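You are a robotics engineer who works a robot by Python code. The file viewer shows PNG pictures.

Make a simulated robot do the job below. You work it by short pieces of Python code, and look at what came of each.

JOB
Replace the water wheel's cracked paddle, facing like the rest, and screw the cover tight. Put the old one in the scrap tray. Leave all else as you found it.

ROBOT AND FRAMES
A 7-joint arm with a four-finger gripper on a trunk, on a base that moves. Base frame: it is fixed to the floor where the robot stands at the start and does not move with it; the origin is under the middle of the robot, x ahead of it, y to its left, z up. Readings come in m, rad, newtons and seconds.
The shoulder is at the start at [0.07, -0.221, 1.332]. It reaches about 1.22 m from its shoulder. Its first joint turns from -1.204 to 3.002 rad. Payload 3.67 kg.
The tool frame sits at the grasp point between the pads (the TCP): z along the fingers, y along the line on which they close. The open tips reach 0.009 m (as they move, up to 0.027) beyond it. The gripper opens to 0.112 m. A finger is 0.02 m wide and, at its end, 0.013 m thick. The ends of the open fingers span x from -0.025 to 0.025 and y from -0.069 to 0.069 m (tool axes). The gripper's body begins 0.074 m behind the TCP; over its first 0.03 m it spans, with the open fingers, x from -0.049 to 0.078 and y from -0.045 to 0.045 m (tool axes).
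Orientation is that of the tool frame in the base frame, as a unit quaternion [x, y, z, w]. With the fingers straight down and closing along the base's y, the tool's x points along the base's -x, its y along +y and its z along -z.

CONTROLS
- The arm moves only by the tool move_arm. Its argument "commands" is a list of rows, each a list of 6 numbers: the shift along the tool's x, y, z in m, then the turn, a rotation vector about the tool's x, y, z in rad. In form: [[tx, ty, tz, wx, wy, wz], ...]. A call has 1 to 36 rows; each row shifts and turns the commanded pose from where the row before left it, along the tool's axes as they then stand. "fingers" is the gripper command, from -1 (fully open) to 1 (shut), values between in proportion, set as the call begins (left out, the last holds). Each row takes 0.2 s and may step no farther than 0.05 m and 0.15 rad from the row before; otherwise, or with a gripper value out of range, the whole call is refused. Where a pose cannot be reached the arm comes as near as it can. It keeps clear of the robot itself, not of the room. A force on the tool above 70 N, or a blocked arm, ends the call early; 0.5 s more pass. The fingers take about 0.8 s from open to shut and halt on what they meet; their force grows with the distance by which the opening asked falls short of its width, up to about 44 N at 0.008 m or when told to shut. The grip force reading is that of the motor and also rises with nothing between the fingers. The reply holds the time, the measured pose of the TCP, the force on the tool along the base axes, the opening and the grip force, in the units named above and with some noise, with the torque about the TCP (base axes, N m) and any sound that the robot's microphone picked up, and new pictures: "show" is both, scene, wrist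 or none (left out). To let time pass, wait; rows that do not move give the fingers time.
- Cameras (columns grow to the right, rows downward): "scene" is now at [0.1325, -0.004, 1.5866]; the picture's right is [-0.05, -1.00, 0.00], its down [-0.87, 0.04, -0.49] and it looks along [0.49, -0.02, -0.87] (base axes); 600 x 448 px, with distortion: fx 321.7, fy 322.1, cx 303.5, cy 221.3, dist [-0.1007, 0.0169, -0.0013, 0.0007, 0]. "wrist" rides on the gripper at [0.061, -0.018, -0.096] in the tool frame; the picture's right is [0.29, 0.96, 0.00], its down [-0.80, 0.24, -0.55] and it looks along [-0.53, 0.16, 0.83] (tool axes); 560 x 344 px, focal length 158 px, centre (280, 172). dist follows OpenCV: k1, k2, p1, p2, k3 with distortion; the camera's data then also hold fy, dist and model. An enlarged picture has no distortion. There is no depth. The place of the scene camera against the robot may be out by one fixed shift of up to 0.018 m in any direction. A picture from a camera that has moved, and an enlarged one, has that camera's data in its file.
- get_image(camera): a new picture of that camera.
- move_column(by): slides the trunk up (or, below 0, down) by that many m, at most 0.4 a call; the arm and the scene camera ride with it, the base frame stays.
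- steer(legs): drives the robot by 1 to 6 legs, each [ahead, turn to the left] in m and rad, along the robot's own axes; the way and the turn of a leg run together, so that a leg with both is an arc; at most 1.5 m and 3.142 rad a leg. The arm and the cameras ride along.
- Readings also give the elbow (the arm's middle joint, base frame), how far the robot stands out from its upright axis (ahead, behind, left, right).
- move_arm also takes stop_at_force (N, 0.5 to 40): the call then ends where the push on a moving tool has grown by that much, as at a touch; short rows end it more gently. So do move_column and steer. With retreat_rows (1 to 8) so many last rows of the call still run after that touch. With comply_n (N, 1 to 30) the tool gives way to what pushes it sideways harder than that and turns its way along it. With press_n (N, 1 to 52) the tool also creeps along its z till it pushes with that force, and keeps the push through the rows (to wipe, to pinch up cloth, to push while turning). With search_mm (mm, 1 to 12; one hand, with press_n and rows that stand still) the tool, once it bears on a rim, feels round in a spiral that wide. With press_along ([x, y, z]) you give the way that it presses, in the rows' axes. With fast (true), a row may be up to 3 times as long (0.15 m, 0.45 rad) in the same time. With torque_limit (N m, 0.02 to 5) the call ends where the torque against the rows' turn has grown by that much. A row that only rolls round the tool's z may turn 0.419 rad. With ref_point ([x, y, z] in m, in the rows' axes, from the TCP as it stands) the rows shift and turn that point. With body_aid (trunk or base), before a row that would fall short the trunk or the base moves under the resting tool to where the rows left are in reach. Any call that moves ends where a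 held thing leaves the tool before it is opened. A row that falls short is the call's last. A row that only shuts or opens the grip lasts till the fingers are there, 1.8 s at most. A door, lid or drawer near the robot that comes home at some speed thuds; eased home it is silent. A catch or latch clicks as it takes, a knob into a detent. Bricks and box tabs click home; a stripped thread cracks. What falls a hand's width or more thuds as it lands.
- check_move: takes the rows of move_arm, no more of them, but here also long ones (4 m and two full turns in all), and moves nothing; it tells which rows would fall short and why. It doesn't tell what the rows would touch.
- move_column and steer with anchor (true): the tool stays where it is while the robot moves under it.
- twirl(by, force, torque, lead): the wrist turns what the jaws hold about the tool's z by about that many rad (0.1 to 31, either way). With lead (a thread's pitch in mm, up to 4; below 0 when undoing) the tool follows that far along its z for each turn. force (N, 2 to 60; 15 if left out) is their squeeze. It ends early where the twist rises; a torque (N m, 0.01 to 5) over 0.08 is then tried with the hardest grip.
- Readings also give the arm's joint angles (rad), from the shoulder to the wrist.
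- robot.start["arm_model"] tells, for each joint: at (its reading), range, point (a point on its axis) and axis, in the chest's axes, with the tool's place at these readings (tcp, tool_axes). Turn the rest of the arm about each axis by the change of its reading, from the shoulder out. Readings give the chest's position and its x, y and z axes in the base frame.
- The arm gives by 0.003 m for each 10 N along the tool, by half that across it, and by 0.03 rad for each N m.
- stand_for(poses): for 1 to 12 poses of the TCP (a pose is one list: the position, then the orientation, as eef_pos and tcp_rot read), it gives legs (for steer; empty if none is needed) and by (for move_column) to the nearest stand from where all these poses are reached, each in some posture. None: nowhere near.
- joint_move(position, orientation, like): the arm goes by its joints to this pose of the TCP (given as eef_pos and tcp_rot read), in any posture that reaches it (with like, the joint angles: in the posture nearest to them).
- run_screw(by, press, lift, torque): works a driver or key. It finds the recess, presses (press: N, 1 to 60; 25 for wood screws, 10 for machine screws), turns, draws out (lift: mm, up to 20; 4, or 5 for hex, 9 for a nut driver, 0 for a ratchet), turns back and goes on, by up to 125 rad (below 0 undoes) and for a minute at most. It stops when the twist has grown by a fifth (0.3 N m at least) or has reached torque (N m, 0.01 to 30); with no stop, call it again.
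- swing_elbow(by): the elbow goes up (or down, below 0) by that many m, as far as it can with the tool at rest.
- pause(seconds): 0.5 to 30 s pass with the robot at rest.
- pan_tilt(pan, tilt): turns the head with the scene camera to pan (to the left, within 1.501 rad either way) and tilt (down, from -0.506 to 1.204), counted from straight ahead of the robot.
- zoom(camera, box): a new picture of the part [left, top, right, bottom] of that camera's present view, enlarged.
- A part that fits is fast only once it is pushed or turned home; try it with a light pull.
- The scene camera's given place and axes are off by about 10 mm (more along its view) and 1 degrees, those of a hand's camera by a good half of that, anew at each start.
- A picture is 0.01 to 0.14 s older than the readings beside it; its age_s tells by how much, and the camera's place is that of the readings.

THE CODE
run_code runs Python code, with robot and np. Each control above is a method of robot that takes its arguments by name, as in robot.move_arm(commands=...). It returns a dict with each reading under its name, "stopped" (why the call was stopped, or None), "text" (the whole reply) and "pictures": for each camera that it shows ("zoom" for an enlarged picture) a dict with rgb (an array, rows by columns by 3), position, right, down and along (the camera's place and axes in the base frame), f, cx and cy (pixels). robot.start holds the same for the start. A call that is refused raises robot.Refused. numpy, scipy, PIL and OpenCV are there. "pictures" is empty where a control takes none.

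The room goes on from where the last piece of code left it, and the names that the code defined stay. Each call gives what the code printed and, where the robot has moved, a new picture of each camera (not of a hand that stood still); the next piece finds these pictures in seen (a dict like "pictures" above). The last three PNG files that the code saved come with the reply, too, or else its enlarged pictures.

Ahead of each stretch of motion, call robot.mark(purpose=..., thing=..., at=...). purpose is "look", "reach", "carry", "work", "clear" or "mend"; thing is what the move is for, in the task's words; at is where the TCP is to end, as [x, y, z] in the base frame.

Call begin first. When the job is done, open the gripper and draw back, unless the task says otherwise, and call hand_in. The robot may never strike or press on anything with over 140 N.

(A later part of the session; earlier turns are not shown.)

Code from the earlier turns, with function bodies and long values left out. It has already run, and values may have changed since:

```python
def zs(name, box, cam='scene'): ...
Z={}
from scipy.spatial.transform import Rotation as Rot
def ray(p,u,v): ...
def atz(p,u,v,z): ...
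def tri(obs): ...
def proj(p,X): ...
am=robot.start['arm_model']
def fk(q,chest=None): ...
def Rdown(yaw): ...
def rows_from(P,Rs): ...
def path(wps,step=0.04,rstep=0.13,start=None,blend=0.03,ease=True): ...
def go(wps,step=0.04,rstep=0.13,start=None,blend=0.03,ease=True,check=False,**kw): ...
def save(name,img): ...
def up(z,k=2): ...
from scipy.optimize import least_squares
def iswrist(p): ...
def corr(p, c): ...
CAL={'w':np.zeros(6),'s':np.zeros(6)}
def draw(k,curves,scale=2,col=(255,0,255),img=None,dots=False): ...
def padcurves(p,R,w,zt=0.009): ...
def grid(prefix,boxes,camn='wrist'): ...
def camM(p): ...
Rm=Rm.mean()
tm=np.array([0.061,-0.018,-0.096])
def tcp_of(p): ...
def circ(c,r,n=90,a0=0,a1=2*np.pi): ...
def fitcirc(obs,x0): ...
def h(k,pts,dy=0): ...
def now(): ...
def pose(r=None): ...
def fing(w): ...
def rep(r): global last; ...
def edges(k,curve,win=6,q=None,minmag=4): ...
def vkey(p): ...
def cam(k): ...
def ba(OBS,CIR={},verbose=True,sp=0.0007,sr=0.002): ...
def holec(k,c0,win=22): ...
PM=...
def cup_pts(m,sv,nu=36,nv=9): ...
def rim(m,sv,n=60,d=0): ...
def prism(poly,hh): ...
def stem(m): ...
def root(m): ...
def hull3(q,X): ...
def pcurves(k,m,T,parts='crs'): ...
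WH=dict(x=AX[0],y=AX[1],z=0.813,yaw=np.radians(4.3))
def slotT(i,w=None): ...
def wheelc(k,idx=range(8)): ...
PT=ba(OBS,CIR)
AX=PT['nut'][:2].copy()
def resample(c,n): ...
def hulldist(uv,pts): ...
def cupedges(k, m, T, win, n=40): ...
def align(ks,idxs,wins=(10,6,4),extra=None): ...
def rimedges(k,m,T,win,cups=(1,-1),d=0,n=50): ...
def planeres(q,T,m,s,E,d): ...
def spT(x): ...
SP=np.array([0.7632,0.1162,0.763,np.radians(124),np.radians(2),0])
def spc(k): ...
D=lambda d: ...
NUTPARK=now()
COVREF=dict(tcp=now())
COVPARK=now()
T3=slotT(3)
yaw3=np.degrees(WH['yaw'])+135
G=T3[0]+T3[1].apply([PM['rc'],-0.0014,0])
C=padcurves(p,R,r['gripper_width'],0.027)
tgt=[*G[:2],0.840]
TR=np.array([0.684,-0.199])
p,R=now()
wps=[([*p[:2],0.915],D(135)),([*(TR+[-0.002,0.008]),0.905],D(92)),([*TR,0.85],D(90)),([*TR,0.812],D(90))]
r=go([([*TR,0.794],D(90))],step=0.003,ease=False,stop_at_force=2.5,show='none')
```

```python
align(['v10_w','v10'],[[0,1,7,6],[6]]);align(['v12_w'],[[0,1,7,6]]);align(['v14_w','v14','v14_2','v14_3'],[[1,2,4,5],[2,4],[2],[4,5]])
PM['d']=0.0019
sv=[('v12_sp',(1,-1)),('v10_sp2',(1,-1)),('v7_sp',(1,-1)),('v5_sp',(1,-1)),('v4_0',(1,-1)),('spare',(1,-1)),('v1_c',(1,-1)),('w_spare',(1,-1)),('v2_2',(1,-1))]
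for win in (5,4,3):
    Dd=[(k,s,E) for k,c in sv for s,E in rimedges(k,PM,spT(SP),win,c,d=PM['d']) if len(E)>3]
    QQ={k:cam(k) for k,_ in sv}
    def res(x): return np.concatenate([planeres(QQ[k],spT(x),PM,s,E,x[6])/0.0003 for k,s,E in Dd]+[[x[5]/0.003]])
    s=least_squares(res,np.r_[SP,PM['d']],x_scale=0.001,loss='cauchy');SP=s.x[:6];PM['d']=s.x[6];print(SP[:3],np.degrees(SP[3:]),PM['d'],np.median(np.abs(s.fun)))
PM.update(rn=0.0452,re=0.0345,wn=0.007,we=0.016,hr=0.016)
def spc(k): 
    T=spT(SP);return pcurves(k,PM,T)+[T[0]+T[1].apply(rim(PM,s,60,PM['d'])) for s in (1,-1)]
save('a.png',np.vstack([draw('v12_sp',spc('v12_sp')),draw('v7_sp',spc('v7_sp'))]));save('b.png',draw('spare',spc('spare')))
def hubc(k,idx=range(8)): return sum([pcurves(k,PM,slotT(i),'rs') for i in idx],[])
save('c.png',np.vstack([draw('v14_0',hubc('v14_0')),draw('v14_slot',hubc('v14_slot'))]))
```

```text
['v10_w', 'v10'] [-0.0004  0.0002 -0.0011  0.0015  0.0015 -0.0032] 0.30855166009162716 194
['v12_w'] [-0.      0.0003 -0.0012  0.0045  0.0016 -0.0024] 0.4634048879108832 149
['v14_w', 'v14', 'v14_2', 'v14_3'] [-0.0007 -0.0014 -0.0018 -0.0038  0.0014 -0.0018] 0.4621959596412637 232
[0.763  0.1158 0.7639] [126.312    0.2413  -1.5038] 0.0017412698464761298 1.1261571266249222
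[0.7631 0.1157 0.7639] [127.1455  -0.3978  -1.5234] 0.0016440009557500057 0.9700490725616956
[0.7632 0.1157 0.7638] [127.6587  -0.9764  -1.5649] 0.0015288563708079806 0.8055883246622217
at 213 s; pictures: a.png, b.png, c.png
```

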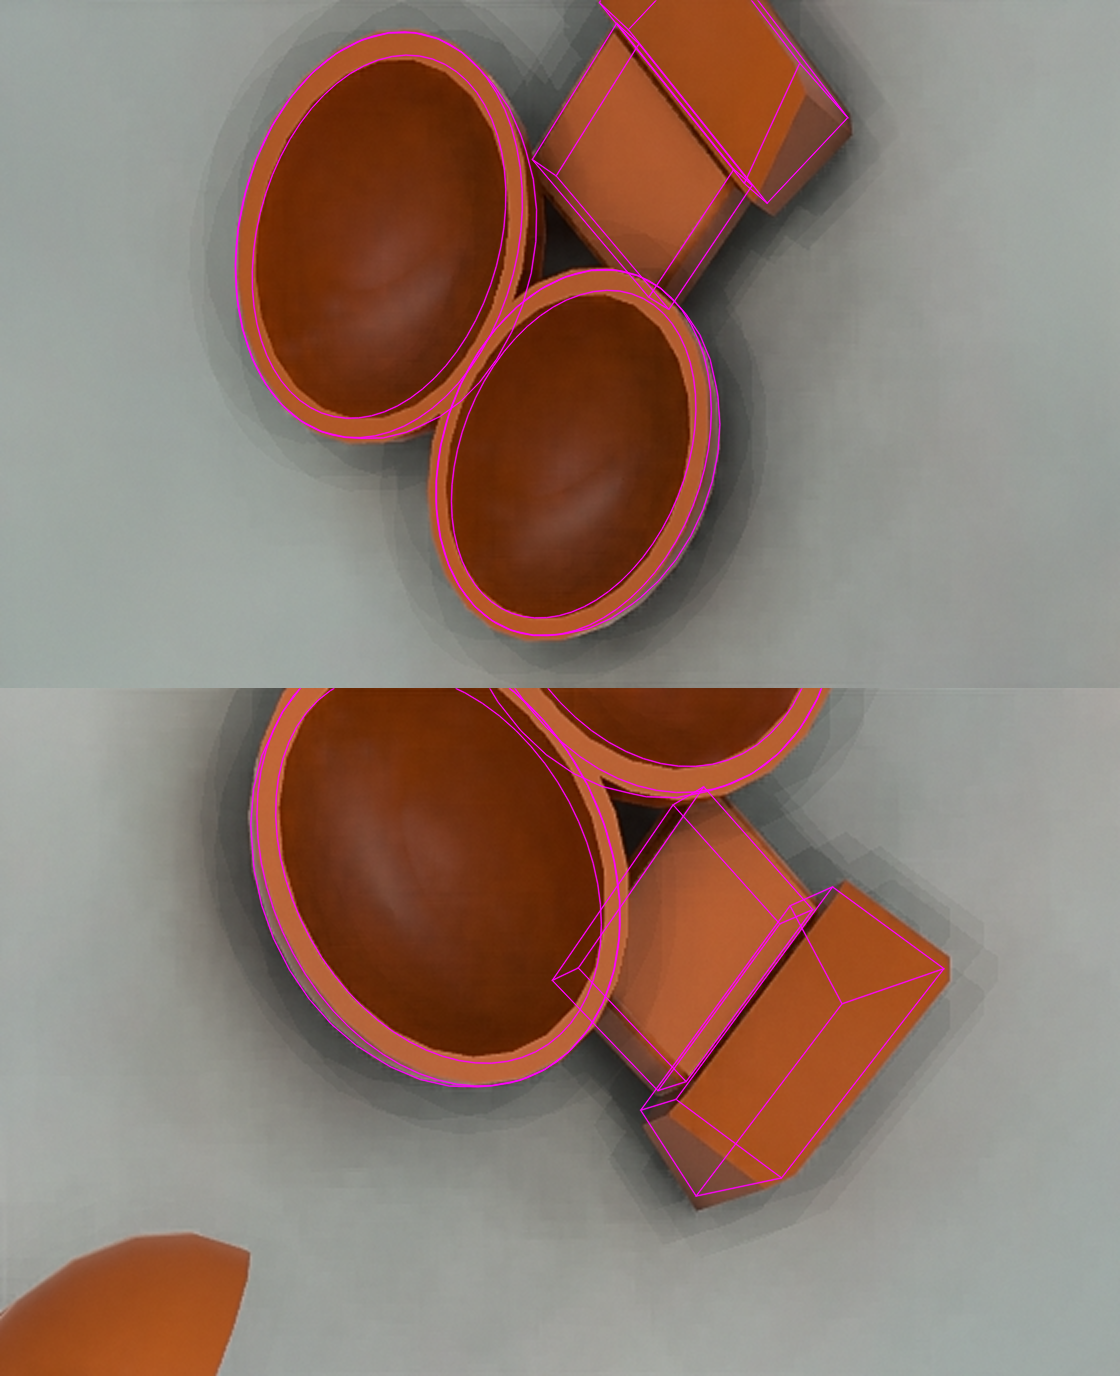

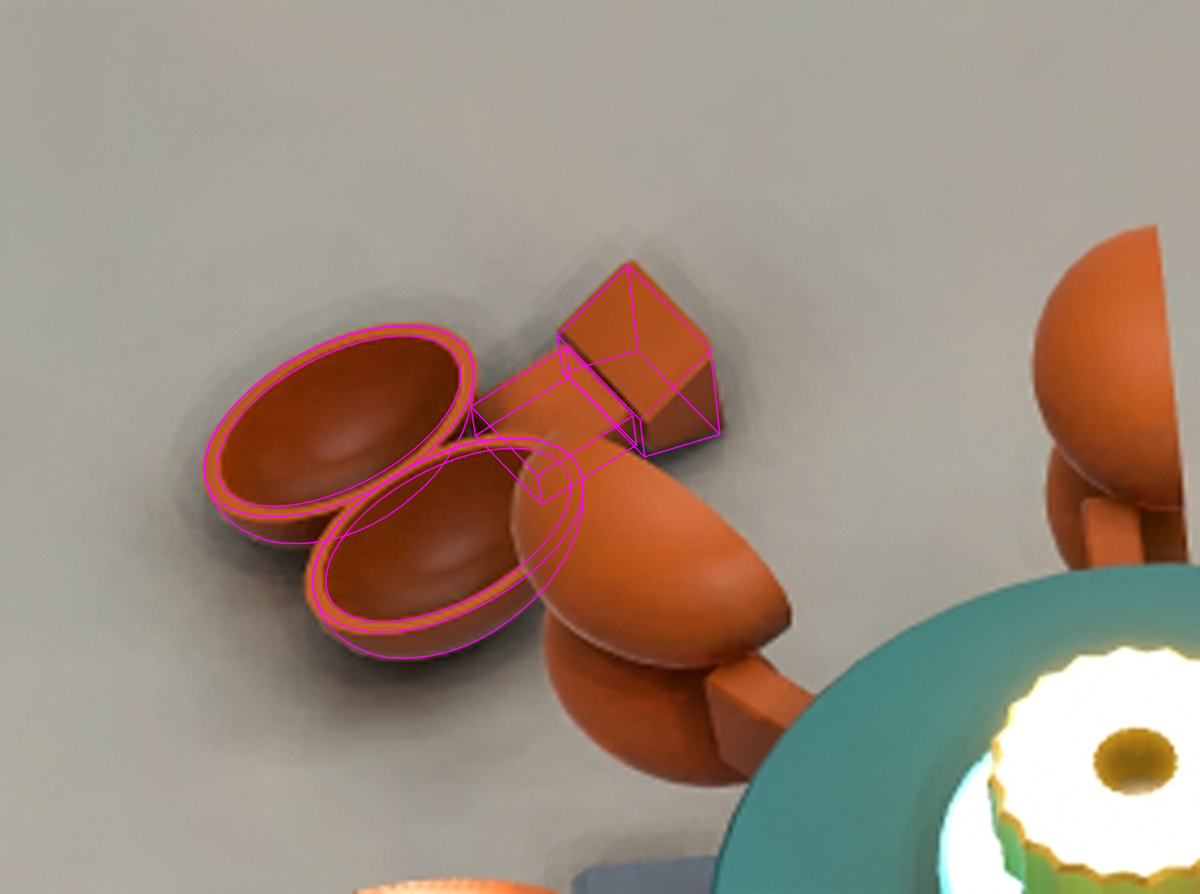

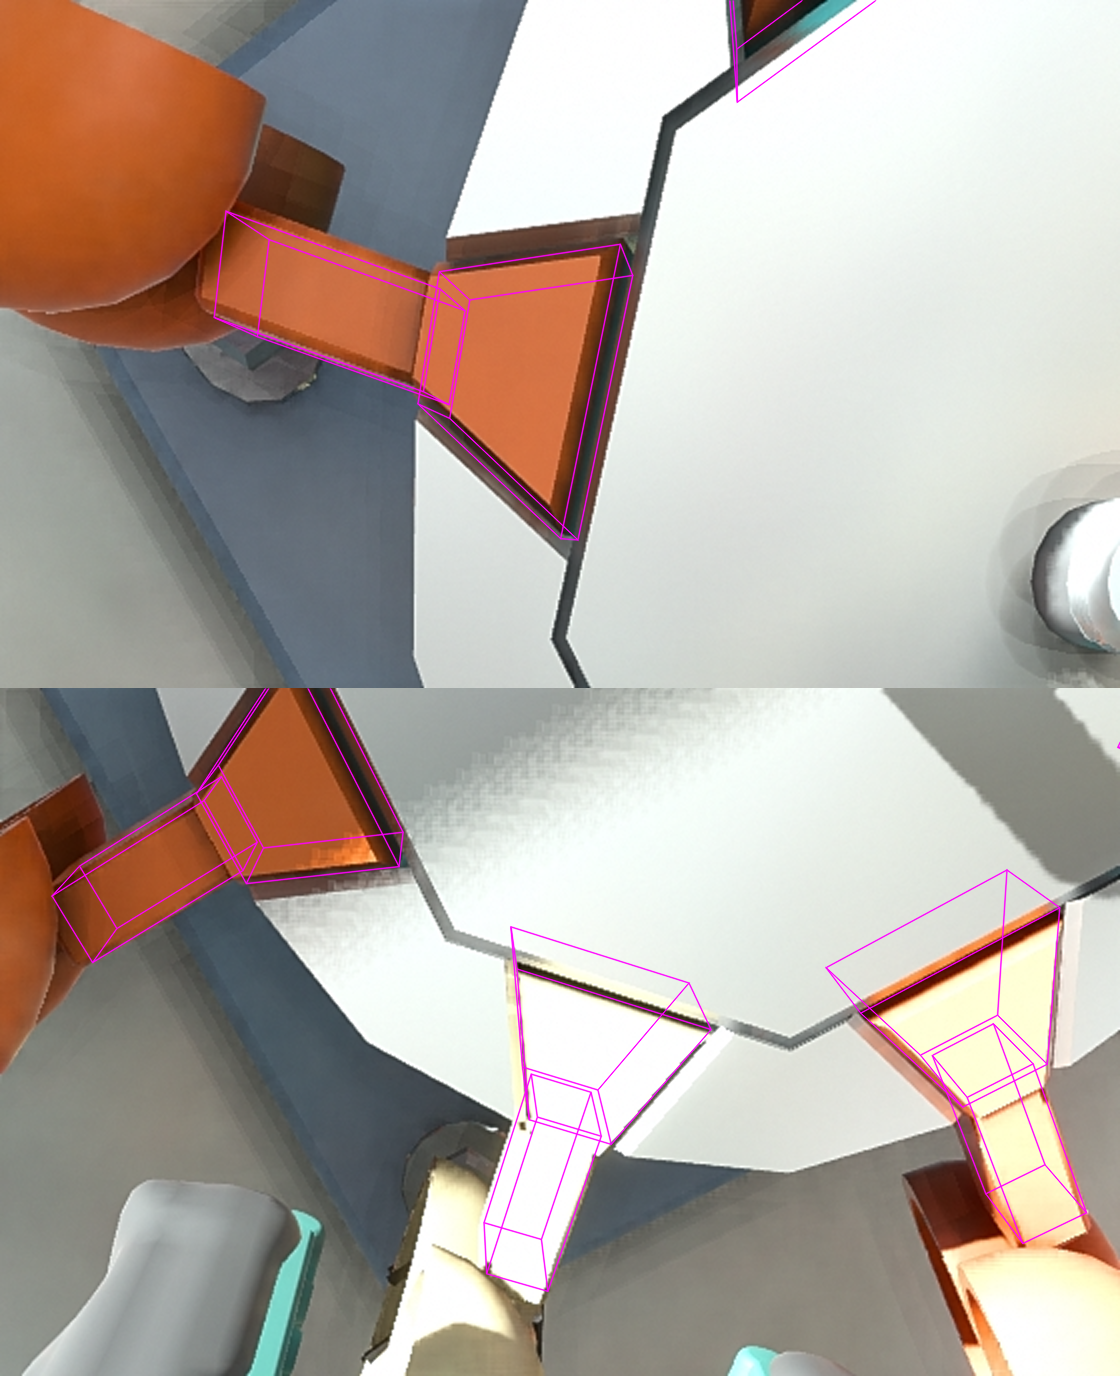

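```python
def graspT(al,xa=0.012,za=0.0206):
    s,c=np.sin(al),np.cos(al);Rg=Rot.from_matrix(np.c_[[c,s,0],[0,0,-1],[-s,c,0]])
    return np.array([PM['rc'],-PM['n0'],0])-Rg.apply([xa,0,za]),Rg
def mul(A,B): return A[0]+A[1].apply(B[0]),A[1]*B[1]
def inv(A): return -A[1].inv().apply(A[0]),A[1].inv()
SP[4:]=0;SP[3]=np.radians(127.3)
al=np.radians(54)
Tp=mul(spT(SP),graspT(al));Ti=mul(slotT(3),graspT(al))
print(Tp[0],Tp[1].as_matrix().T,Ti[0],Ti[1].as_matrix().T)
L=lambda T,dz=0:[*map(float,T[0]+[0,0,dz]),*map(float,T[1].as_quat())]
for name,ps in [('pick',[L(Tp),L(Tp,0.1)]),('ins',[L(Ti),L(Ti,0.06)]),('both',[L(Tp),L(Tp,0.1),L(Ti),L(Ti,0.06)]),('all',[L(Tp),L(Tp,0.1),L(Ti),L(Ti,0.06),L(COVPARK),L(NUTPARK),L(COVREF['tcp'])])]:
    print(name,robot.stand_for(poses=ps))
lim=np.array(am['range']);AXS=np.array(am['axis']);AXS/=np.linalg.norm(AXS,axis=1)[:,None];PNT=np.array(am['point']);AT=np.array(am['at'])
E0=np.eye(4);E0[:3,:3]=Rot.from_matrix(np.array(am['tool_axes']).T).as_matrix();E0[:3,3]=am['tcp']
def rod(a,t):
    K=np.array([[0,-a[2],a[1]],[a[2],0,-a[0]],[-a[1],a[0],0]]);return np.eye(3)+np.sin(t)*K+(1-np.cos(t))*K@K
def fkj(q):
    R=np.eye(3);t=np.zeros(3);P=[];A=[]
    for i in range(7):
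        P.append(R@PNT[i]+t);A.append(R@AXS[i]);r_=rod(AXS[i],q[i]-AT[i]);t=t+R@(PNT[i]-r_@PNT[i]);R=R@r_
    p=R@E0[:3,3]+t;P=np.array(P);A=np.array(A)
    return p,R@E0[:3,:3],np.r_[np.cross(A,p-P).T,A.T],P
def ik(T,base,q0,it=60,centre=0.0):
    Rb=Rot.from_euler('z',base[2]);p=Rb.inv().apply(T[0]-[base[0],base[1],base[3]]);R=(Rb.inv()*T[1]).as_matrix();q=np.array(q0,float)
    for _ in range(it):
        pp,RR,J,P=fkj(q);e=np.r_[p-pp,Rot.from_matrix(R@RR.T).as_rotvec()*0.3];J=J*np.r_[1,1,1,.3,.3,.3][:,None]
        Ji=J.T@np.linalg.inv(J@J.T+1e-4*np.eye(6));dq=Ji@e
        if centre:
            g=1/(q-lim[:,0]+0.05)**2-1/(lim[:,1]-q+0.05)**2;n=np.linalg.svd(J)[2][-1];dq+=n*np.clip(centre*(n@g),-0.1,0.1)
        q=np.clip(q+dq*min(1,0.3/(np.abs(dq).max()+1e-9)),lim[:,0],lim[:,1])
        if not centre and np.linalg.norm(e)<1e-4: break
    return q,np.linalg.norm(e),np.minimum(q-lim[:,0],lim[:,1]-q).min(),Rb.apply(P[3])+[base[0],base[1],base[3]]
print(np.linalg.norm(PNT[3]-PNT[1]),np.linalg.norm(PNT[5]-PNT[3]))
```

```text
[0.7574 0.1234 0.7856] [[-0.3562  0.4676 -0.809 ]
 [ 0.7955  0.606  -0.    ]
 [ 0.4903 -0.6436 -0.5878]] [0.6093 0.1048 0.8124] [[-0.9746 -0.2238  0.    ]
 [ 0.     -0.     -1.    ]
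 [ 0.2238 -0.9746 -0.    ]]
pick {'stopped': None, 'text': 'legs: []\nby: -0.2', 'legs': [], 'by': -0.2, 'pictures': {}}
ins {'stopped': None, 'text': 'legs: [[0.0, 0.262]]\nby: -0.1', 'legs': [[0.0, 0.262]], 'by': -0.1, 'pictures': {}}
both {'stopped': None, 'text': 'legs: [[0.0, 0.262]]\nby: -0.1', 'legs': [[0.0, 0.262]], 'by': -0.1, 'pictures': {}}
all {'stopped': None, 'text': 'legs: [[0.0, 0.262]]\nby: -0.1', 'legs': [[0.0, 0.262]], 'by': -0.1, 'pictures': {}}
0.5213024266200954 0.48142460468904164
at 213 s; pictures: scene, wrist
```

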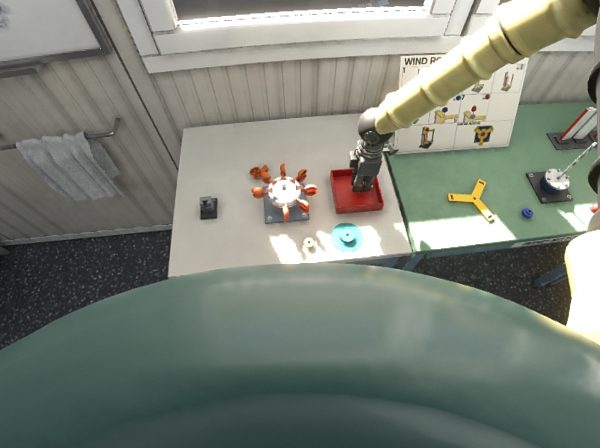

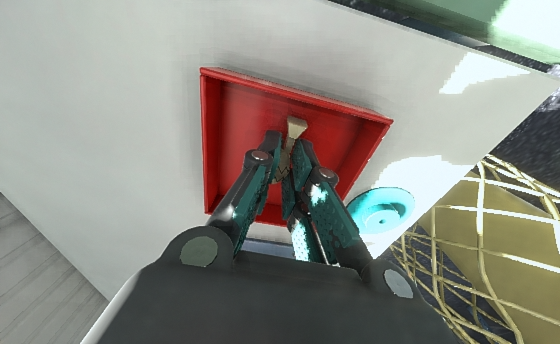

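```python
rng=np.random.default_rng(0)
def best(T,base,n=6):
    out=[]
    for i in range(n):
        q0=np.array([1.9,0.1,0.6,1.6,0,0,0])+rng.normal(size=7)*[.2,.2,.3,.1,1.5,1,1.5]
        q,e,m,el=ik(T,base,np.clip(q0,lim[:,0],lim[:,1]),it=70,centre=0.01)
        q,e,m,el=ik(T,base,q,it=30)
        if e<5e-4: out.append((m,q,el))
    out.sort(key=lambda a:-a[0]);return out
for bx,by,hd in [(0,0,0.26),(0,0,0.5),(0,0,0.8),(0,0,1.1),(0.06,0.06,0.8),(0.06,0.12,1.0)]:
    for dz in (-0.1,-0.2,-0.3):
        b=(bx,by,hd,1.3328+dz);o=[best(T,b,4) for T in (Tp,Ti)]
        print(b,*[(round(x[0][0],2),np.round(x[0][1],2).tolist(),np.round(x[0][2],2).tolist()) if x else None for x in o],sep='\n    ')
```

```text
(0, 0, 0.26, 1.2328)
    (np.float64(0.42), [1.71, 0.02, 0.67, 1.55, 1.33, 1.54, -0.38], [0.62, -0.05, 1.28])
    (np.float64(0.04), [1.68, -0.37, 0.36, 1.46, -1.19, -1.95, 1.5], [0.54, 0.12, 1.25])
(0, 0, 0.26, 1.1328)
    (np.float64(0.43), [1.89, 0.02, 0.68, 1.65, 1.44, 1.54, -0.42], [0.61, -0.06, 1.27])
    (np.float64(0.04), [1.88, -0.36, 0.42, 1.61, 2.01, 1.95, -1.67], [0.53, 0.12, 1.25])
(0, 0, 0.26, 1.0328)
    (np.float64(0.44), [2.06, 0.04, 0.69, 1.72, 1.54, 1.54, -0.49], [0.58, -0.07, 1.25])
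    (np.float64(0.04), [2.08, -0.36, 0.46, 1.71, 2.06, 1.95, -1.75], [0.49, 0.11, 1.24])
(0, 0, 0.5, 1.2328)
    (np.float64(0.58), [1.81, 0.19, 0.48, 1.7, 1.42, 1.42, -0.25], [0.65, 0.01, 1.32])
    (np.float64(0.19), [1.72, -0.21, 0.24, 1.6, -1.07, -1.81, 1.57], [0.56, 0.18, 1.27])
(0, 0, 0.5, 1.1328)
    (np.float64(0.17), [2.06, 0.03, 0.31, 1.8, -1.49, -1.24, 2.83], [0.59, 0.06, 1.35])
    (np.float64(0.19), [1.92, -0.21, 0.27, 1.75, -1.03, -1.82, 1.53], [0.54, 0.18, 1.27])
(0, 0, 0.5, 1.0328)
    (np.float64(0.27), [2.24, 0.04, 0.33, 1.87, -1.41, -1.26, 2.73], [0.55, 0.04, 1.33])
    (np.float64(0.18), [2.11, -0.22, 0.29, 1.86, -1.0, -1.83, 1.44], [0.5, 0.16, 1.26])
(0, 0, 0.8, 1.2328)
    (np.float64(0.65), [1.93, 0.38, 0.2, 1.86, 1.47, 1.25, -0.11], [0.67, 0.1, 1.37])
    (np.float64(0.35), [1.75, 0.03, 0.11, 1.76, 2.14, 1.66, -1.5], [0.58, 0.26, 1.29])
(0, 0, 0.8, 1.1328)
    (np.float64(0.55), [2.11, 0.45, 0.23, 1.97, 1.5, 1.35, -0.19], [0.66, 0.05, 1.35])
    (np.float64(0.37), [1.95, -0.02, 0.07, 1.91, -0.95, -1.64, 1.57], [0.54, 0.26, 1.29])
(0, 0, 0.8, 1.0328)
    (np.float64(0.48), [2.31, 0.41, 0.18, 2.04, 1.6, 1.35, -0.3], [0.62, 0.02, 1.33])
    (np.float64(0.32), [2.14, -0.01, 0.08, 2.02, 2.19, 1.69, -1.64], [0.52, 0.23, 1.28])
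(0, 0, 1.1, 1.2328)
    (np.float64(0.53), [2.03, 0.6, -0.09, 1.99, 1.44, 1.12, 0.02], [0.67, 0.19, 1.39])
    (np.float64(0.55), [1.75, 0.15, -0.14, 1.89, -0.88, -1.39, 1.61], [0.54, 0.38, 1.29])
(0, 0, 1.1, 1.1328)
    (np.float64(0.41), [2.28, 0.67, -0.12, 2.1, 1.44, 1.26, -0.1], [0.67, 0.11, 1.37])
    (np.float64(0.47), [1.97, 0.26, -0.1, 2.05, 2.17, 1.52, -1.49], [0.57, 0.32, 1.29])
(0, 0, 1.1, 1.0328)
    (np.float64(0.34), [2.48, 0.48, -0.27, 2.17, 1.6, 1.12, -0.23], [0.59, 0.12, 1.37])
    (np.float64(0.35), [2.17, 0.19, -0.17, 2.16, 2.19, 1.54, -1.59], [0.52, 0.31, 1.29])
(0.06, 0.06, 0.8, 1.2328)
    (np.float64(0.47), [1.94, 0.44, 0.19, 2.04, 1.37, 1.29, 0.06], [0.74, 0.13, 1.37])
    (np.float64(0.43), [1.75, 0.03, 0.11, 1.93, -1.0, -1.57, 1.79], [0.64, 0.32, 1.29])
(0.06, 0.06, 0.8, 1.1328)
    (np.float64(0.05), [1.83, 0.96, 0.74, 2.16, -1.99, -1.91, 2.95], [0.78, -0.11, 1.19])
    (np.float64(0.42), [1.95, 0.02, 0.11, 2.09, -0.97, -1.58, 1.75], [0.62, 0.31, 1.29])
(0.06, 0.06, 0.8, 1.0328)
    (np.float64(0.28), [2.39, 0.38, 0.09, 2.23, 1.57, 1.28, -0.16], [0.65, 0.08, 1.36])
    (np.float64(0.31), [2.16, 0.04, 0.12, 2.21, 2.19, 1.65, -1.46], [0.59, 0.27, 1.29])
(0.06, 0.12, 1.0, 1.2328)
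    (np.float64(0.33), [2.03, 0.7, -0.06, 2.19, 1.2, 1.25, 0.18], [0.77, 0.19, 1.38])
    (np.float64(0.42), [1.72, 0.18, -0.07, 2.09, -1.03, -1.34, 1.86], [0.64, 0.44, 1.27])
(0.06, 0.12, 1.0, 1.1328)
    (np.float64(0.2), [2.14, 0.16, -0.4, 2.31, 1.38, 0.7, 0.24], [0.61, 0.39, 1.38])
    (np.float64(0.26), [1.93, 0.17, -0.11, 2.25, -1.03, -1.36, 1.83], [0.63, 0.42, 1.28])
(0.06, 0.12, 1.0, 1.0328)
    (np.float64(0.02), [2.01, -0.38, -0.83, 2.39, -1.07, -0.05, 2.77], [0.39, 0.54, 1.22])
    (np.float64(0.13), [2.16, 0.16, -0.16, 2.38, -1.03, -1.41, 1.75], [0.6, 0.39, 1.29])
at 213 s; pictures: none, as the robot has not moved
```

```python
def ext(w):
    L_=0.056;d=(w-0.03)/2;return 0.027-(L_-np.sqrt(L_**2-d*d))
def hand_boxes(w):
    t=ext(w);B=[]
    for sx in (1,-1):
        for sy in (1,-1):
            B.append((f'distal{sx}{sy}',sorted([sx*0.005,sx*0.025]),sorted([sy*w/2,sy*(w/2+0.013)]),[t-0.04,t]))
            B.append((f'knuck{sx}{sy}',sorted([sx*0.004,sx*0.026]),sorted([sy*(w/2+0.003),sy*(w/2+0.021)]),[t-0.055,t-0.037]))
            B.append((f'prox{sx}{sy}',sorted([sx*0.005,sx*0.025]),sorted([sy*min(w/2,0.02),sy*max(w/2+0.018,0.038)]),[-0.075,t-0.055]))
    B+=[('body',[-0.028,0.028],[-0.043,0.043],[-0.135,-0.074]),('sensor',[-0.049,-0.028],[-0.018,0.018],[-0.125,-0.078]),('cam',[0.028,0.078],[-0.036,0.003],[-0.125,-0.083])]
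    return B
def boxcurves(b):
    _,x,y,z=b;P=[(x[0],y[0]),(x[1],y[0]),(x[1],y[1]),(x[0],y[1])]
    return [c+[0,0,(z[0]+z[1])/2] for c in prism(P,z[1]-z[0])]
def sph(c,r,n=400):
    i=np.arange(n)+.5;ph=np.arccos(1-2*i/n);th=np.pi*(1+5**.5)*i;return np.array(c)+r*np.c_[np.cos(th)*np.sin(ph),np.sin(th)*np.sin(ph),np.cos(ph)]
def handcurves(k,T,w):
    C=sum([boxcurves(b) for b in hand_boxes(w)],[])+[circ([0,0,z],0.038) for z in (-0.135,-0.165)]
    return [T[0]+T[1].apply(c) for c in C]+[hull3(cam(k),T[0]+T[1].apply(sph([0,0,-0.2215],0.047)))]
save('a.png',draw('v1_sg',handcurves('v1_sg',tcp_of(Z['v1_a']),0.112)))
save('b.png',draw('v5s',handcurves('v5s',tcp_of(Z['v5']),0.04)))
Z['v17h']=zs('a',[330,95,430,210],'scene')
save('c.png',draw('v17h',handcurves('v17h',now(),0.0144)))
```

```text
at 213 s; pictures: a.png, b.png, c.png
```

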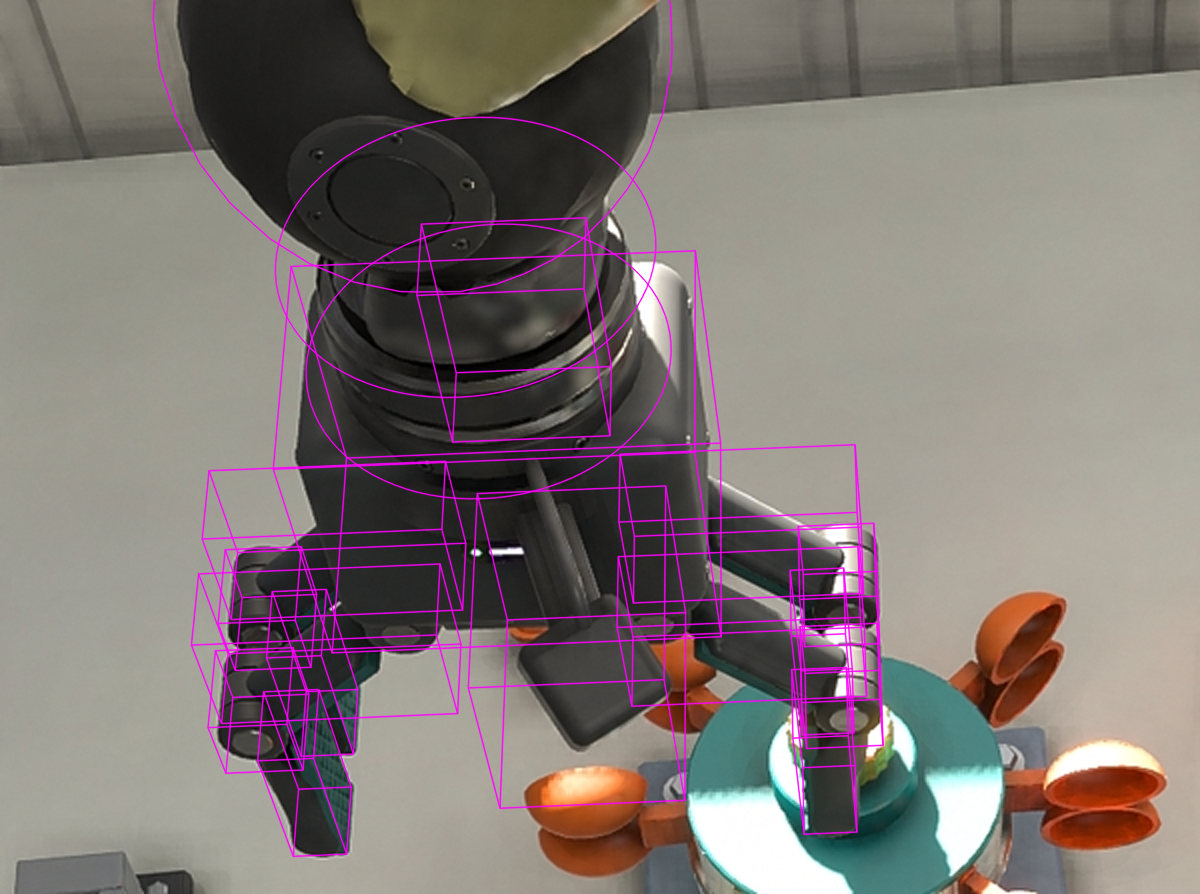

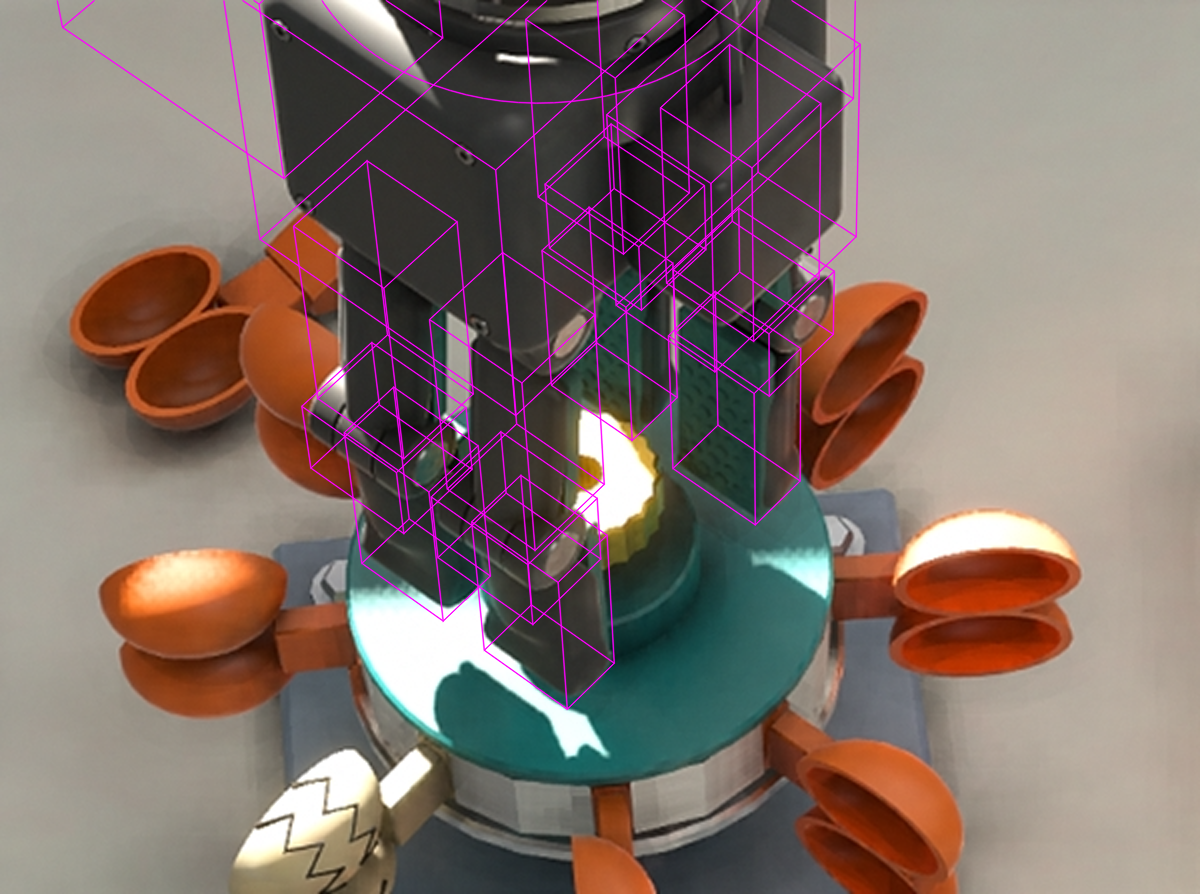

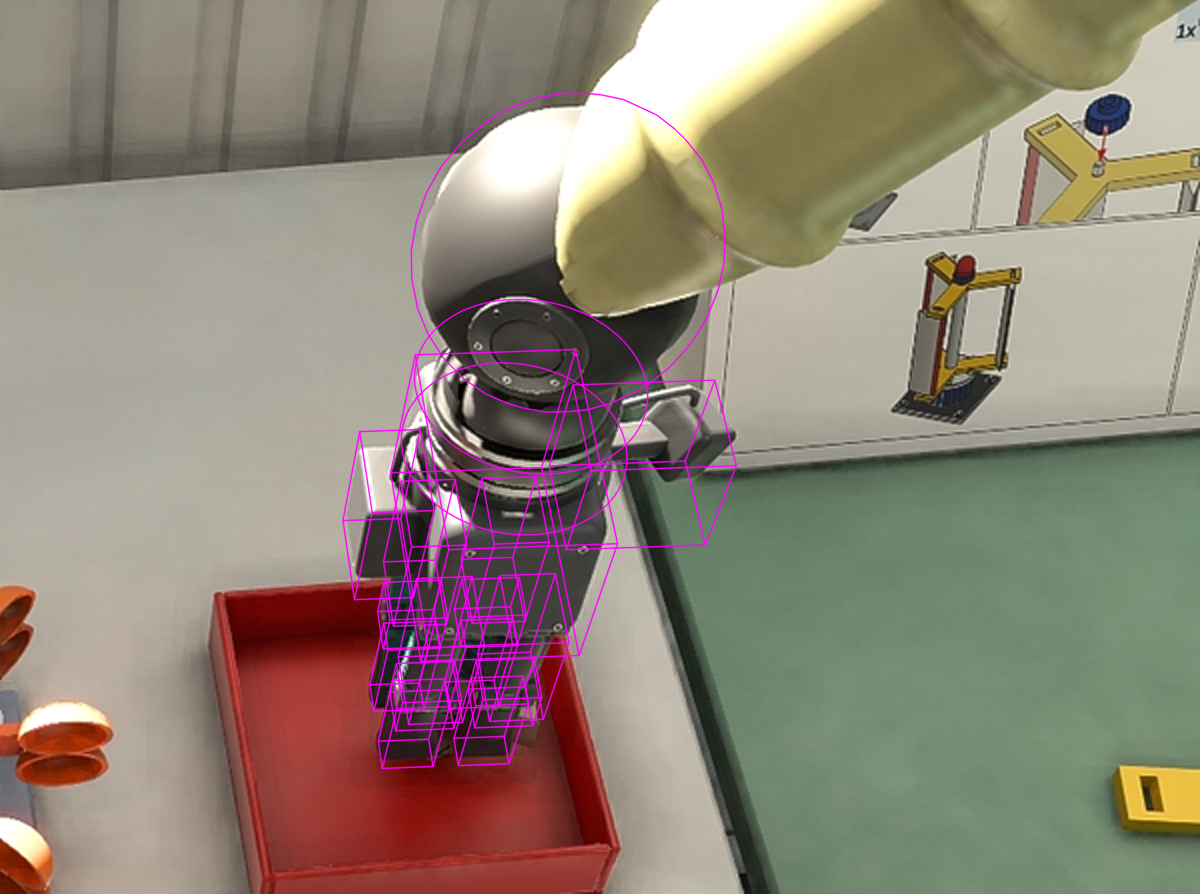

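```python
ZT=0.7475
def boxpts(lo,hi,d=0.002):
    g=np.stack(np.meshgrid(*[np.linspace(l,h,max(2,int((h-l)/d)+1)) for l,h in zip(lo,hi)]),-1).reshape(-1,3)
    return g[(np.isclose(g,lo)|np.isclose(g,hi)).any(1)]
ENV={}
for i in range(8):
    if i==3: continue
    p,R=slotT(i);ENV[f'pad{i}']=p+R.apply(np.vstack([cup_pts(PM,1),cup_pts(PM,-1),boxpts([0.045,-0.003,-0.0065],[0.06,0.003,0.0065])]))
ENV['hub']=np.vstack([circ([*AX,z],0.046,120) for z in np.linspace(0.804,0.822,6)]+[circ([*AX,z],0.0495,120) for z in (0.799,0.804)]+[circ([*AX,z],0.004,10) for z in np.linspace(0.82,0.847,8)])
Rh=Rot.from_euler('z',WH['yaw'])
ENV['plate']=np.r_[AX,0]+Rh.apply(boxpts([-0.067,-0.067,ZT],[0.067,0.067,0.762],0.004))
hc=(PT['htopFL']+PT['htopNR'])/2;print(hc)
ENV['holder']=np.r_[hc[:2],0]+Rh.apply(boxpts([-0.014,-0.017,ZT],[0.014,0.017,0.798]))
def clear(T,w,env=ENV):
    out={};B=hand_boxes(w)
    for n,X in env.items():
        Y=T[1].inv().apply(X-T[0]);ds=[]
        for b in B:
            lo=np.array([b[1][0],b[2][0],b[3][0]]);hi=np.array([b[1][1],b[2][1],b[3][1]]);q=np.maximum(lo-Y,Y-hi)
            ds.append(((np.linalg.norm(np.maximum(q,0),axis=1)+np.minimum(q.max(1),0)).min(),b[0]))
        q=np.c_[np.hypot(Y[:,0],Y[:,1])-0.036,np.abs(Y[:,2]+0.165)-0.03];ds.append(((np.linalg.norm(np.maximum(q,0),axis=1)+np.minimum(q.max(1),0)).min(),'flange'))
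        ds.append((np.linalg.norm(Y-[0,0,-0.2215],axis=1).min()-0.046,'ball'));out[n]=min(ds)
    zs_=[((T[0]+T[1].apply(np.vstack(boxcurves(b))))[:,2].min()-ZT,b[0]) for b in B]
    out['table']=min(zs_);out['table2']=min(z for z in zs_ if not z[1].startswith('distal'))
    return {k:(round(v[0]*1000,1),v[1]) for k,v in sorted(out.items(),key=lambda a:a[1][0]) if v[0]<0.025}
for a in (48,52,56,60):
  for xa,dz in ((0.012,0.006),(0.011,0.007)):
    Gt=graspT(np.radians(a),xa,0.0264-dz);Tp=mul(spT(SP),Gt);Ti=mul(slotT(3),Gt)
    print(a,xa,dz);print('  pick',clear(Tp,0.051));print('  ins ',clear(Ti,0.042));print('  hov ',clear((Ti[0]+[0,0,0.019],Ti[1]),0.042))
```

```text
[0.6461 0.2565 0.796 ]
48 0.012 0.006
  pick {'table': (np.float64(2.8), 'distal11'), 'pad1': (np.float64(3.8), 'knuck-1-1'), 'plate': (np.float64(10.3), 'distal1-1'), 'holder': (np.float64(16.3), 'cam')}
  ins  {'holder': (np.float64(4.6), 'flange'), 'pad2': (np.float64(7.9), 'distal-1-1'), 'hub': (np.float64(9.4), 'distal-11'), 'plate': (np.float64(16.4), 'distal-11'), 'table': (np.float64(21.9), 'body'), 'table2': (np.float64(21.9), 'body')}
  hov  {'pad2': (np.float64(4.0), 'distal-11'), 'hub': (np.float64(5.5), 'distal-11'), 'holder': (np.float64(9.8), 'body')}
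48 0.011 0.007
  pick {'table': (np.float64(1.4), 'distal11'), 'pad1': (np.float64(3.7), 'knuck-1-1'), 'plate': (np.float64(10.3), 'distal1-1'), 'holder': (np.float64(15.3), 'cam')}
  ins  {'holder': (np.float64(5.5), 'flange'), 'pad2': (np.float64(8.7), 'distal-1-1'), 'hub': (np.float64(8.9), 'distal-11'), 'plate': (np.float64(16.4), 'distal-11'), 'table': (np.float64(21.9), 'body'), 'table2': (np.float64(21.9), 'body')}
  hov  {'hub': (np.float64(4.6), 'distal-11'), 'pad2': (np.float64(5.0), 'distal-11'), 'holder': (np.float64(10.8), 'body')}
52 0.012 0.006
  pick {'table': (np.float64(2.6), 'distal1-1'), 'pad1': (np.float64(4.2), 'knuck-1-1'), 'holder': (np.float64(6.7), 'cam'), 'plate': (np.float64(10.3), 'distal1-1'), 'table2': (np.float64(24.5), 'knuck1-1')}
  ins  {'holder': (np.float64(2.4), 'sensor'), 'pad2': (np.float64(8.4), 'distal-1-1'), 'hub': (np.float64(11.0), 'distal-11'), 'plate': (np.float64(16.4), 'distal-11'), 'table': (np.float64(21.9), 'body'), 'table2': (np.float64(21.9), 'body')}
  hov  {'pad2': (np.float64(4.7), 'distal-11'), 'hub': (np.float64(8.0), 'distal-11'), 'holder': (np.float64(15.6), 'sensor')}
52 0.011 0.007
  pick {'table': (np.float64(1.2), 'distal1-1'), 'pad1': (np.float64(4.0), 'knuck-1-1'), 'holder': (np.float64(6.3), 'cam'), 'plate': (np.float64(10.3), 'distal1-1'), 'table2': (np.float64(23.1), 'knuck1-1')}
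  ins  {'holder': (np.float64(3.4), 'sensor'), 'pad2': (np.float64(9.3), 'distal-1-1'), 'hub': (np.float64(10.4), 'distal-11'), 'plate': (np.float64(16.4), 'distal-11'), 'table': (np.float64(21.9), 'body'), 'table2': (np.float64(21.9), 'body')}
  hov  {'pad2': (np.float64(5.7), 'distal-11'), 'hub': (np.float64(7.1), 'distal-11'), 'holder': (np.float64(15.8), 'sensor')}
56 0.012 0.006
  pick {'table': (np.float64(2.3), 'distal1-1'), 'holder': (np.float64(3.6), 'cam'), 'pad1': (np.float64(5.0), 'knuck-1-1'), 'plate': (np.float64(10.3), 'distal1-1'), 'table2': (np.float64(19.4), 'cam')}
  ins  {'pad2': (np.float64(8.8), 'distal-1-1'), 'holder': (np.float64(9.4), 'sensor'), 'hub': (np.float64(13.0), 'distal-11'), 'plate': (np.float64(16.4), 'distal-11'), 'table': (np.float64(21.9), 'body'), 'table2': (np.float64(21.9), 'body')}
  hov  {'pad2': (np.float64(5.1), 'distal-11'), 'hub': (np.float64(10.5), 'distal-11'), 'holder': (np.float64(18.0), 'sensor')}
56 0.011 0.007
  pick {'table': (np.float64(0.9), 'distal1-1'), 'holder': (np.float64(4.0), 'cam'), 'pad1': (np.float64(4.7), 'knuck-1-1'), 'plate': (np.float64(10.3), 'distal1-1'), 'table2': (np.float64(18.0), 'cam')}
  ins  {'pad2': (np.float64(9.6), 'distal-11'), 'holder': (np.float64(10.4), 'sensor'), 'hub': (np.float64(12.2), 'distal-11'), 'plate': (np.float64(16.4), 'distal-11'), 'table': (np.float64(21.9), 'body'), 'table2': (np.float64(21.9), 'body')}
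  hov  {'pad2': (np.float64(6.1), 'distal-11'), 'hub': (np.float64(9.5), 'distal-11'), 'holder': (np.float64(18.6), 'sensor')}
60 0.012 0.006
  pick {'table': (np.float64(2.2), 'distal1-1'), 'holder': (np.float64(2.2), 'cam'), 'pad1': (np.float64(5.9), 'knuck-1-1'), 'plate': (np.float64(10.3), 'distal1-1'), 'table2': (np.float64(10.8), 'cam')}
  ins  {'pad2': (np.float64(8.8), 'distal-11'), 'hub': (np.float64(14.9), 'distal-11'), 'plate': (np.float64(16.4), 'distal-11'), 'holder': (np.float64(19.2), 'sensor'), 'table': (np.float64(21.9), 'body'), 'table2': (np.float64(21.9), 'body')}
  hov  {'pad2': (np.float64(5.2), 'distal-11'), 'hub': (np.float64(12.8), 'distal-11'), 'holder': (np.float64(24.6), 'sensor')}
60 0.011 0.007
  pick {'table': (np.float64(0.8), 'distal1-1'), 'holder': (np.float64(2.5), 'cam'), 'pad1': (np.float64(5.4), 'knuck-1-1'), 'table2': (np.float64(9.4), 'cam'), 'plate': (np.float64(10.3), 'distal1-1')}
  ins  {'pad2': (np.float64(9.6), 'distal-11'), 'hub': (np.float64(14.0), 'distal-11'), 'plate': (np.float64(16.4), 'distal-11'), 'holder': (np.float64(20.2), 'sensor'), 'table': (np.float64(21.9), 'body'), 'table2': (np.float64(21.9), 'body')}
  hov  {'pad2': (np.float64(6.2), 'distal-11'), 'hub': (np.float64(11.8), 'distal-11')}
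at 213 s; pictures: none, as the robot has not moved
```

```python
Z['v17c']=zs('a',[370,130,410,165],'scene')
def camcube(T,off,sz):
    Rc=Rm*Rot.from_rotvec(CAL['w'][3:]);pc=tm+Rm.apply(CAL['w'][:3])
    b=('c',[off[0]-sz[0]/2,off[0]+sz[0]/2],[off[1]-sz[1]/2,off[1]+sz[1]/2],[off[2]-sz[2]/2,off[2]+sz[2]/2])
    return [T[0]+T[1].apply(pc+Rc.apply(c)) for c in boxcurves(b)]
off=[0,0.002,-0.007];sz=[0.024,0.024,0.016]
print(np.vstack(camcube((np.zeros(3),Rot.identity()),off,sz)).min(0),np.vstack(camcube((np.zeros(3),Rot.identity()),off,sz)).max(0))
save('a.png',draw('v1_sg',camcube(tcp_of(Z['v1_a']),off,sz))[400:850,350:850])
save('b.png',draw('v17c',camcube(now(),off,sz)))
save('c.png',draw('v3s',camcube(tcp_of(Z['v3']),off,sz))[0:500,400:900])
```

```text
[ 0.052  -0.0354 -0.1178] [ 0.0864 -0.0042 -0.0909]
at 213 s; pictures: a.png, b.png, c.png
```

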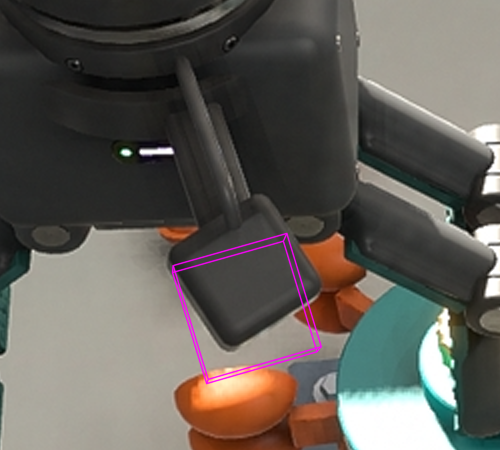

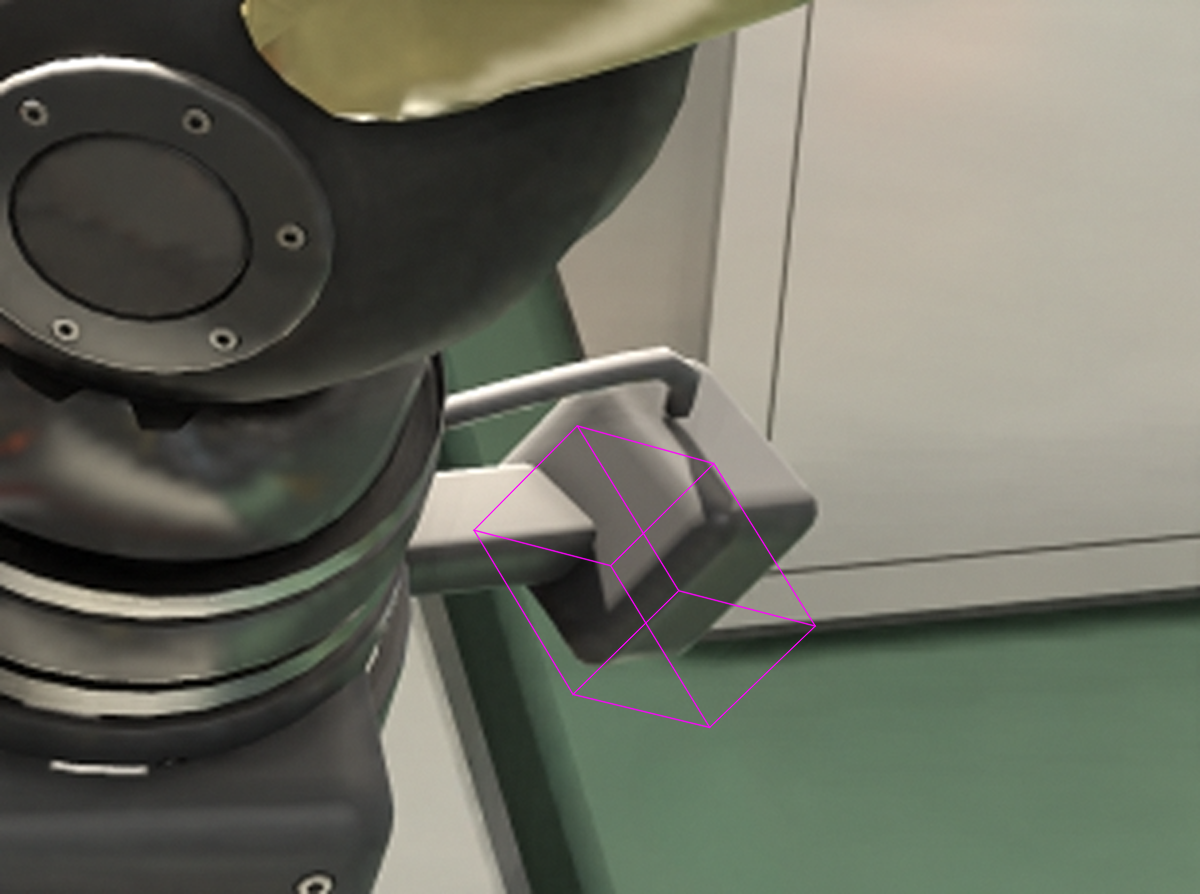

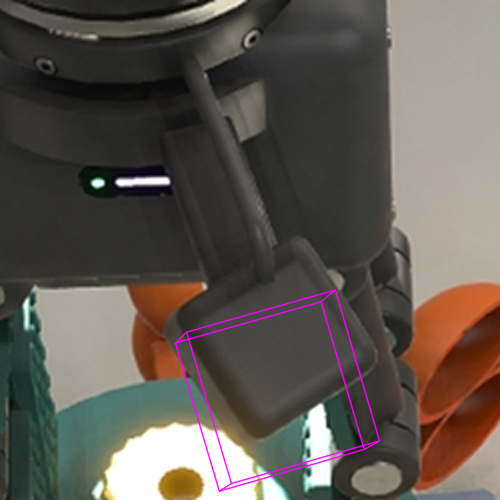

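```python
sil={'v1_sg':(tcp_of(Z['v1_a']),np.array([(168,255),(195,305),(226,351),(275,322),(320,290),(295,240),(265,195)])/2+[175,200]),
'v3s':(tcp_of(Z['v3']),np.array([(166,328),(208,388),(255,438),(320,408),(377,368),(345,298),(305,237)])/2+[200,0]),
'v17c':(now(),np.array([(705,365),(760,432),(817,505),(760,572),(690,645),(590,663),(545,610),(570,398),(510,455)])/2)}
def cube(x,dense=False):
    Rc=Rm*Rot.from_rotvec(x[3:6]);h_=np.array([x[6],x[6],x[7]])/2
    P=boxpts(-h_,h_) if dense else np.array([[a,b,c] for a in(-1,1) for b in(-1,1) for c in(-1,1)])*h_
    return x[:3]+Rc.apply(P)
def res(x): return np.concatenate([hulldist(proj(cam(k),T[0]+T[1].apply(cube(x))),E) for k,(T,E) in sil.items()]+[x[3:5]/0.1,[(x[7]-0.018)/0.003]])
s=least_squares(res,[0.066,-0.02,-0.112,0,0,0.25,0.024,0.018],x_scale=[.001]*3+[.05]*3+[.001]*2);CUBE=s.x;print(s.x,np.round(s.fun,1));print(cube(CUBE))
from scipy.spatial import cKDTree
CP_=cube(CUBE,True);HT=cKDTree(ENV['holder'])
for a in (50,52,54,56,58):
    Gt=graspT(np.radians(a),0.012,0.0264-0.0065);Tp=mul(spT(SP),Gt);X=Tp[0]+Tp[1].apply(CP_)
    print(a,HT.query(X)[0].min(),X[:,2].min()-ZT, X[HT.query(X)[0].argmin()])
```

```text
[ 0.0672 -0.0209 -0.1137 -0.0131 -0.0251 -0.3272  0.0227  0.0213] [-0.3  1.   1.7 -0.1 -0.3 -0.1  0.6  1.8  1.6 -3.6 -0.1 -0.  -3.1 -1.3  0.5  0.6 -0.4 -1.8  1.  -0.4  0.6  0.9  1.3 -0.1 -0.3  1.1]
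[[ 0.0747 -0.038  -0.1187]
 [ 0.063  -0.035  -0.1012]
 [ 0.0597 -0.0259 -0.1308]
 [ 0.048  -0.0229 -0.1133]
 [ 0.0864 -0.019  -0.1141]
 [ 0.0747 -0.016  -0.0966]
 [ 0.0714 -0.0069 -0.1262]
 [ 0.0597 -0.0039 -0.1087]]
50 0.01389937267678046 0.043141244904391085 [0.6614 0.2271 0.8016]
52 0.0111466303952404 0.03860454655473322 [0.6632 0.2302 0.8016]
54 0.008592712052065223 0.034040613229356365 [0.6641 0.2326 0.7998]
56 0.006851890350107296 0.029455005377997612 [0.6642 0.2343 0.7962]
58 0.005898739676180515 0.02418532112164351 [0.6635 0.2352 0.7908]
at 213 s; pictures: none, as the robot has not moved
```

```python
p,R=now()
robot.mark(purpose='clear',thing='cracked paddle',at=[0.67,-0.2,0.96])
P,Rs=path([([*p[:2],0.86],D(90)),([0.675,-0.2,0.96],D(70))],step=0.035,blend=0.03,start=(p+[0,0,0.002],R))
r=rep(robot.move_arm(commands=[[0]*6,[0,0,-0.002,0,0,0]]+rows_from(P,Rs),fingers=fing(0.051),show='none'))
Z['v18s']=zs('a',[320,160,395,220],'scene');save('a.png',up(Z['v18s']))
AL=np.radians(55);Gt=graspT(AL,0.012,0.0264-0.0065);Tp=mul(spT(SP),Gt);Ti=mul(slotT(3),Gt)
for hd in (0.65,0.75,0.85):
    b=(0,0,hd,1.3328);q=np.array([1.9,0.35,0.25,1.85,1.47,1.25,-0.1])
    for n,T in [('pre',(Tp[0]+[0,0,0.16],Tp[1])),('pick',Tp),('insup',(Ti[0]+[0,0,0.1],Ti[1])),('ins',Ti)]:
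        if n=='insup': q=np.array([1.75,0.03,0.11,1.76,2.14,1.66,-1.5])
        q,e,m,el=ik(T,b,q);print(hd,n,np.round(q,2),round(e,4),round(m,2),el)
```

```text
t 215.0 pos [ 0.6771 -0.201   0.9605] read [0.6769, -0.2004, 0.9621] z [-0.001  -0.0053 -1.    ] x [-0.3446 -0.9387  0.0053] 
 F [-0.4, 0.5, 0.2] M [-0.01, -0.02, -0.02] w 0.0511 gf 0.1 stop None q [2.108, 0.494, 0.482, 1.943, -1.285, -0.7, -0.175]
0.65 pre [ 1.99  0.25  0.31  1.85  1.52  1.33 -0.21] 0.0001 0.66 [0.6418 0.0591 1.506 ]
0.65 pick [ 1.7   0.2   0.29  1.63  1.46  1.26 -0.13] 0.0 0.6 [0.6533 0.102  1.3641]
0.65 insup [ 1.74 -0.1   0.17  1.69  2.1   1.73 -1.53] 0.0 0.28 [0.5646 0.2244 1.3843]
0.65 ins [ 1.55 -0.11  0.14  1.5   2.09  1.72 -1.54] 0.0 0.29 [0.5614 0.2282 1.2851]
0.75 pre [ 2.02  0.35  0.24  1.9   1.51  1.31 -0.17] 0.0 0.61 [0.6526 0.0755 1.5135]
0.75 pick [ 1.72  0.3   0.25  1.68  1.45  1.24 -0.08] 0.0 0.7 [0.6651 0.122  1.3706]
0.75 insup [ 1.75 -0.02  0.13  1.74  2.12  1.68 -1.51] 0.0 0.33 [0.5714 0.2492 1.3884]
0.75 ins [ 1.56 -0.03  0.12  1.56  2.11  1.67 -1.51] 0.0 0.34 [0.5686 0.2537 1.2892]
0.85 pre [ 2.05  0.44  0.16  1.95  1.49  1.29 -0.13] 0.0 0.56 [0.6624 0.0915 1.5199]
0.85 pick [ 1.73  0.39  0.2   1.73  1.43  1.22 -0.04] 0.0 0.78 [0.6757 0.1415 1.3758]
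0.85 insup [ 1.75  0.07  0.09  1.79  2.13  1.63 -1.49] 0.0 0.38 [0.5768 0.2745 1.3913]
0.85 ins [ 1.56  0.05  0.09  1.61  2.13  1.62 -1.49] 0.0 0.39 [0.574  0.2796 1.2918]
at 215 s; pictures: scene, wrist, a.png
```

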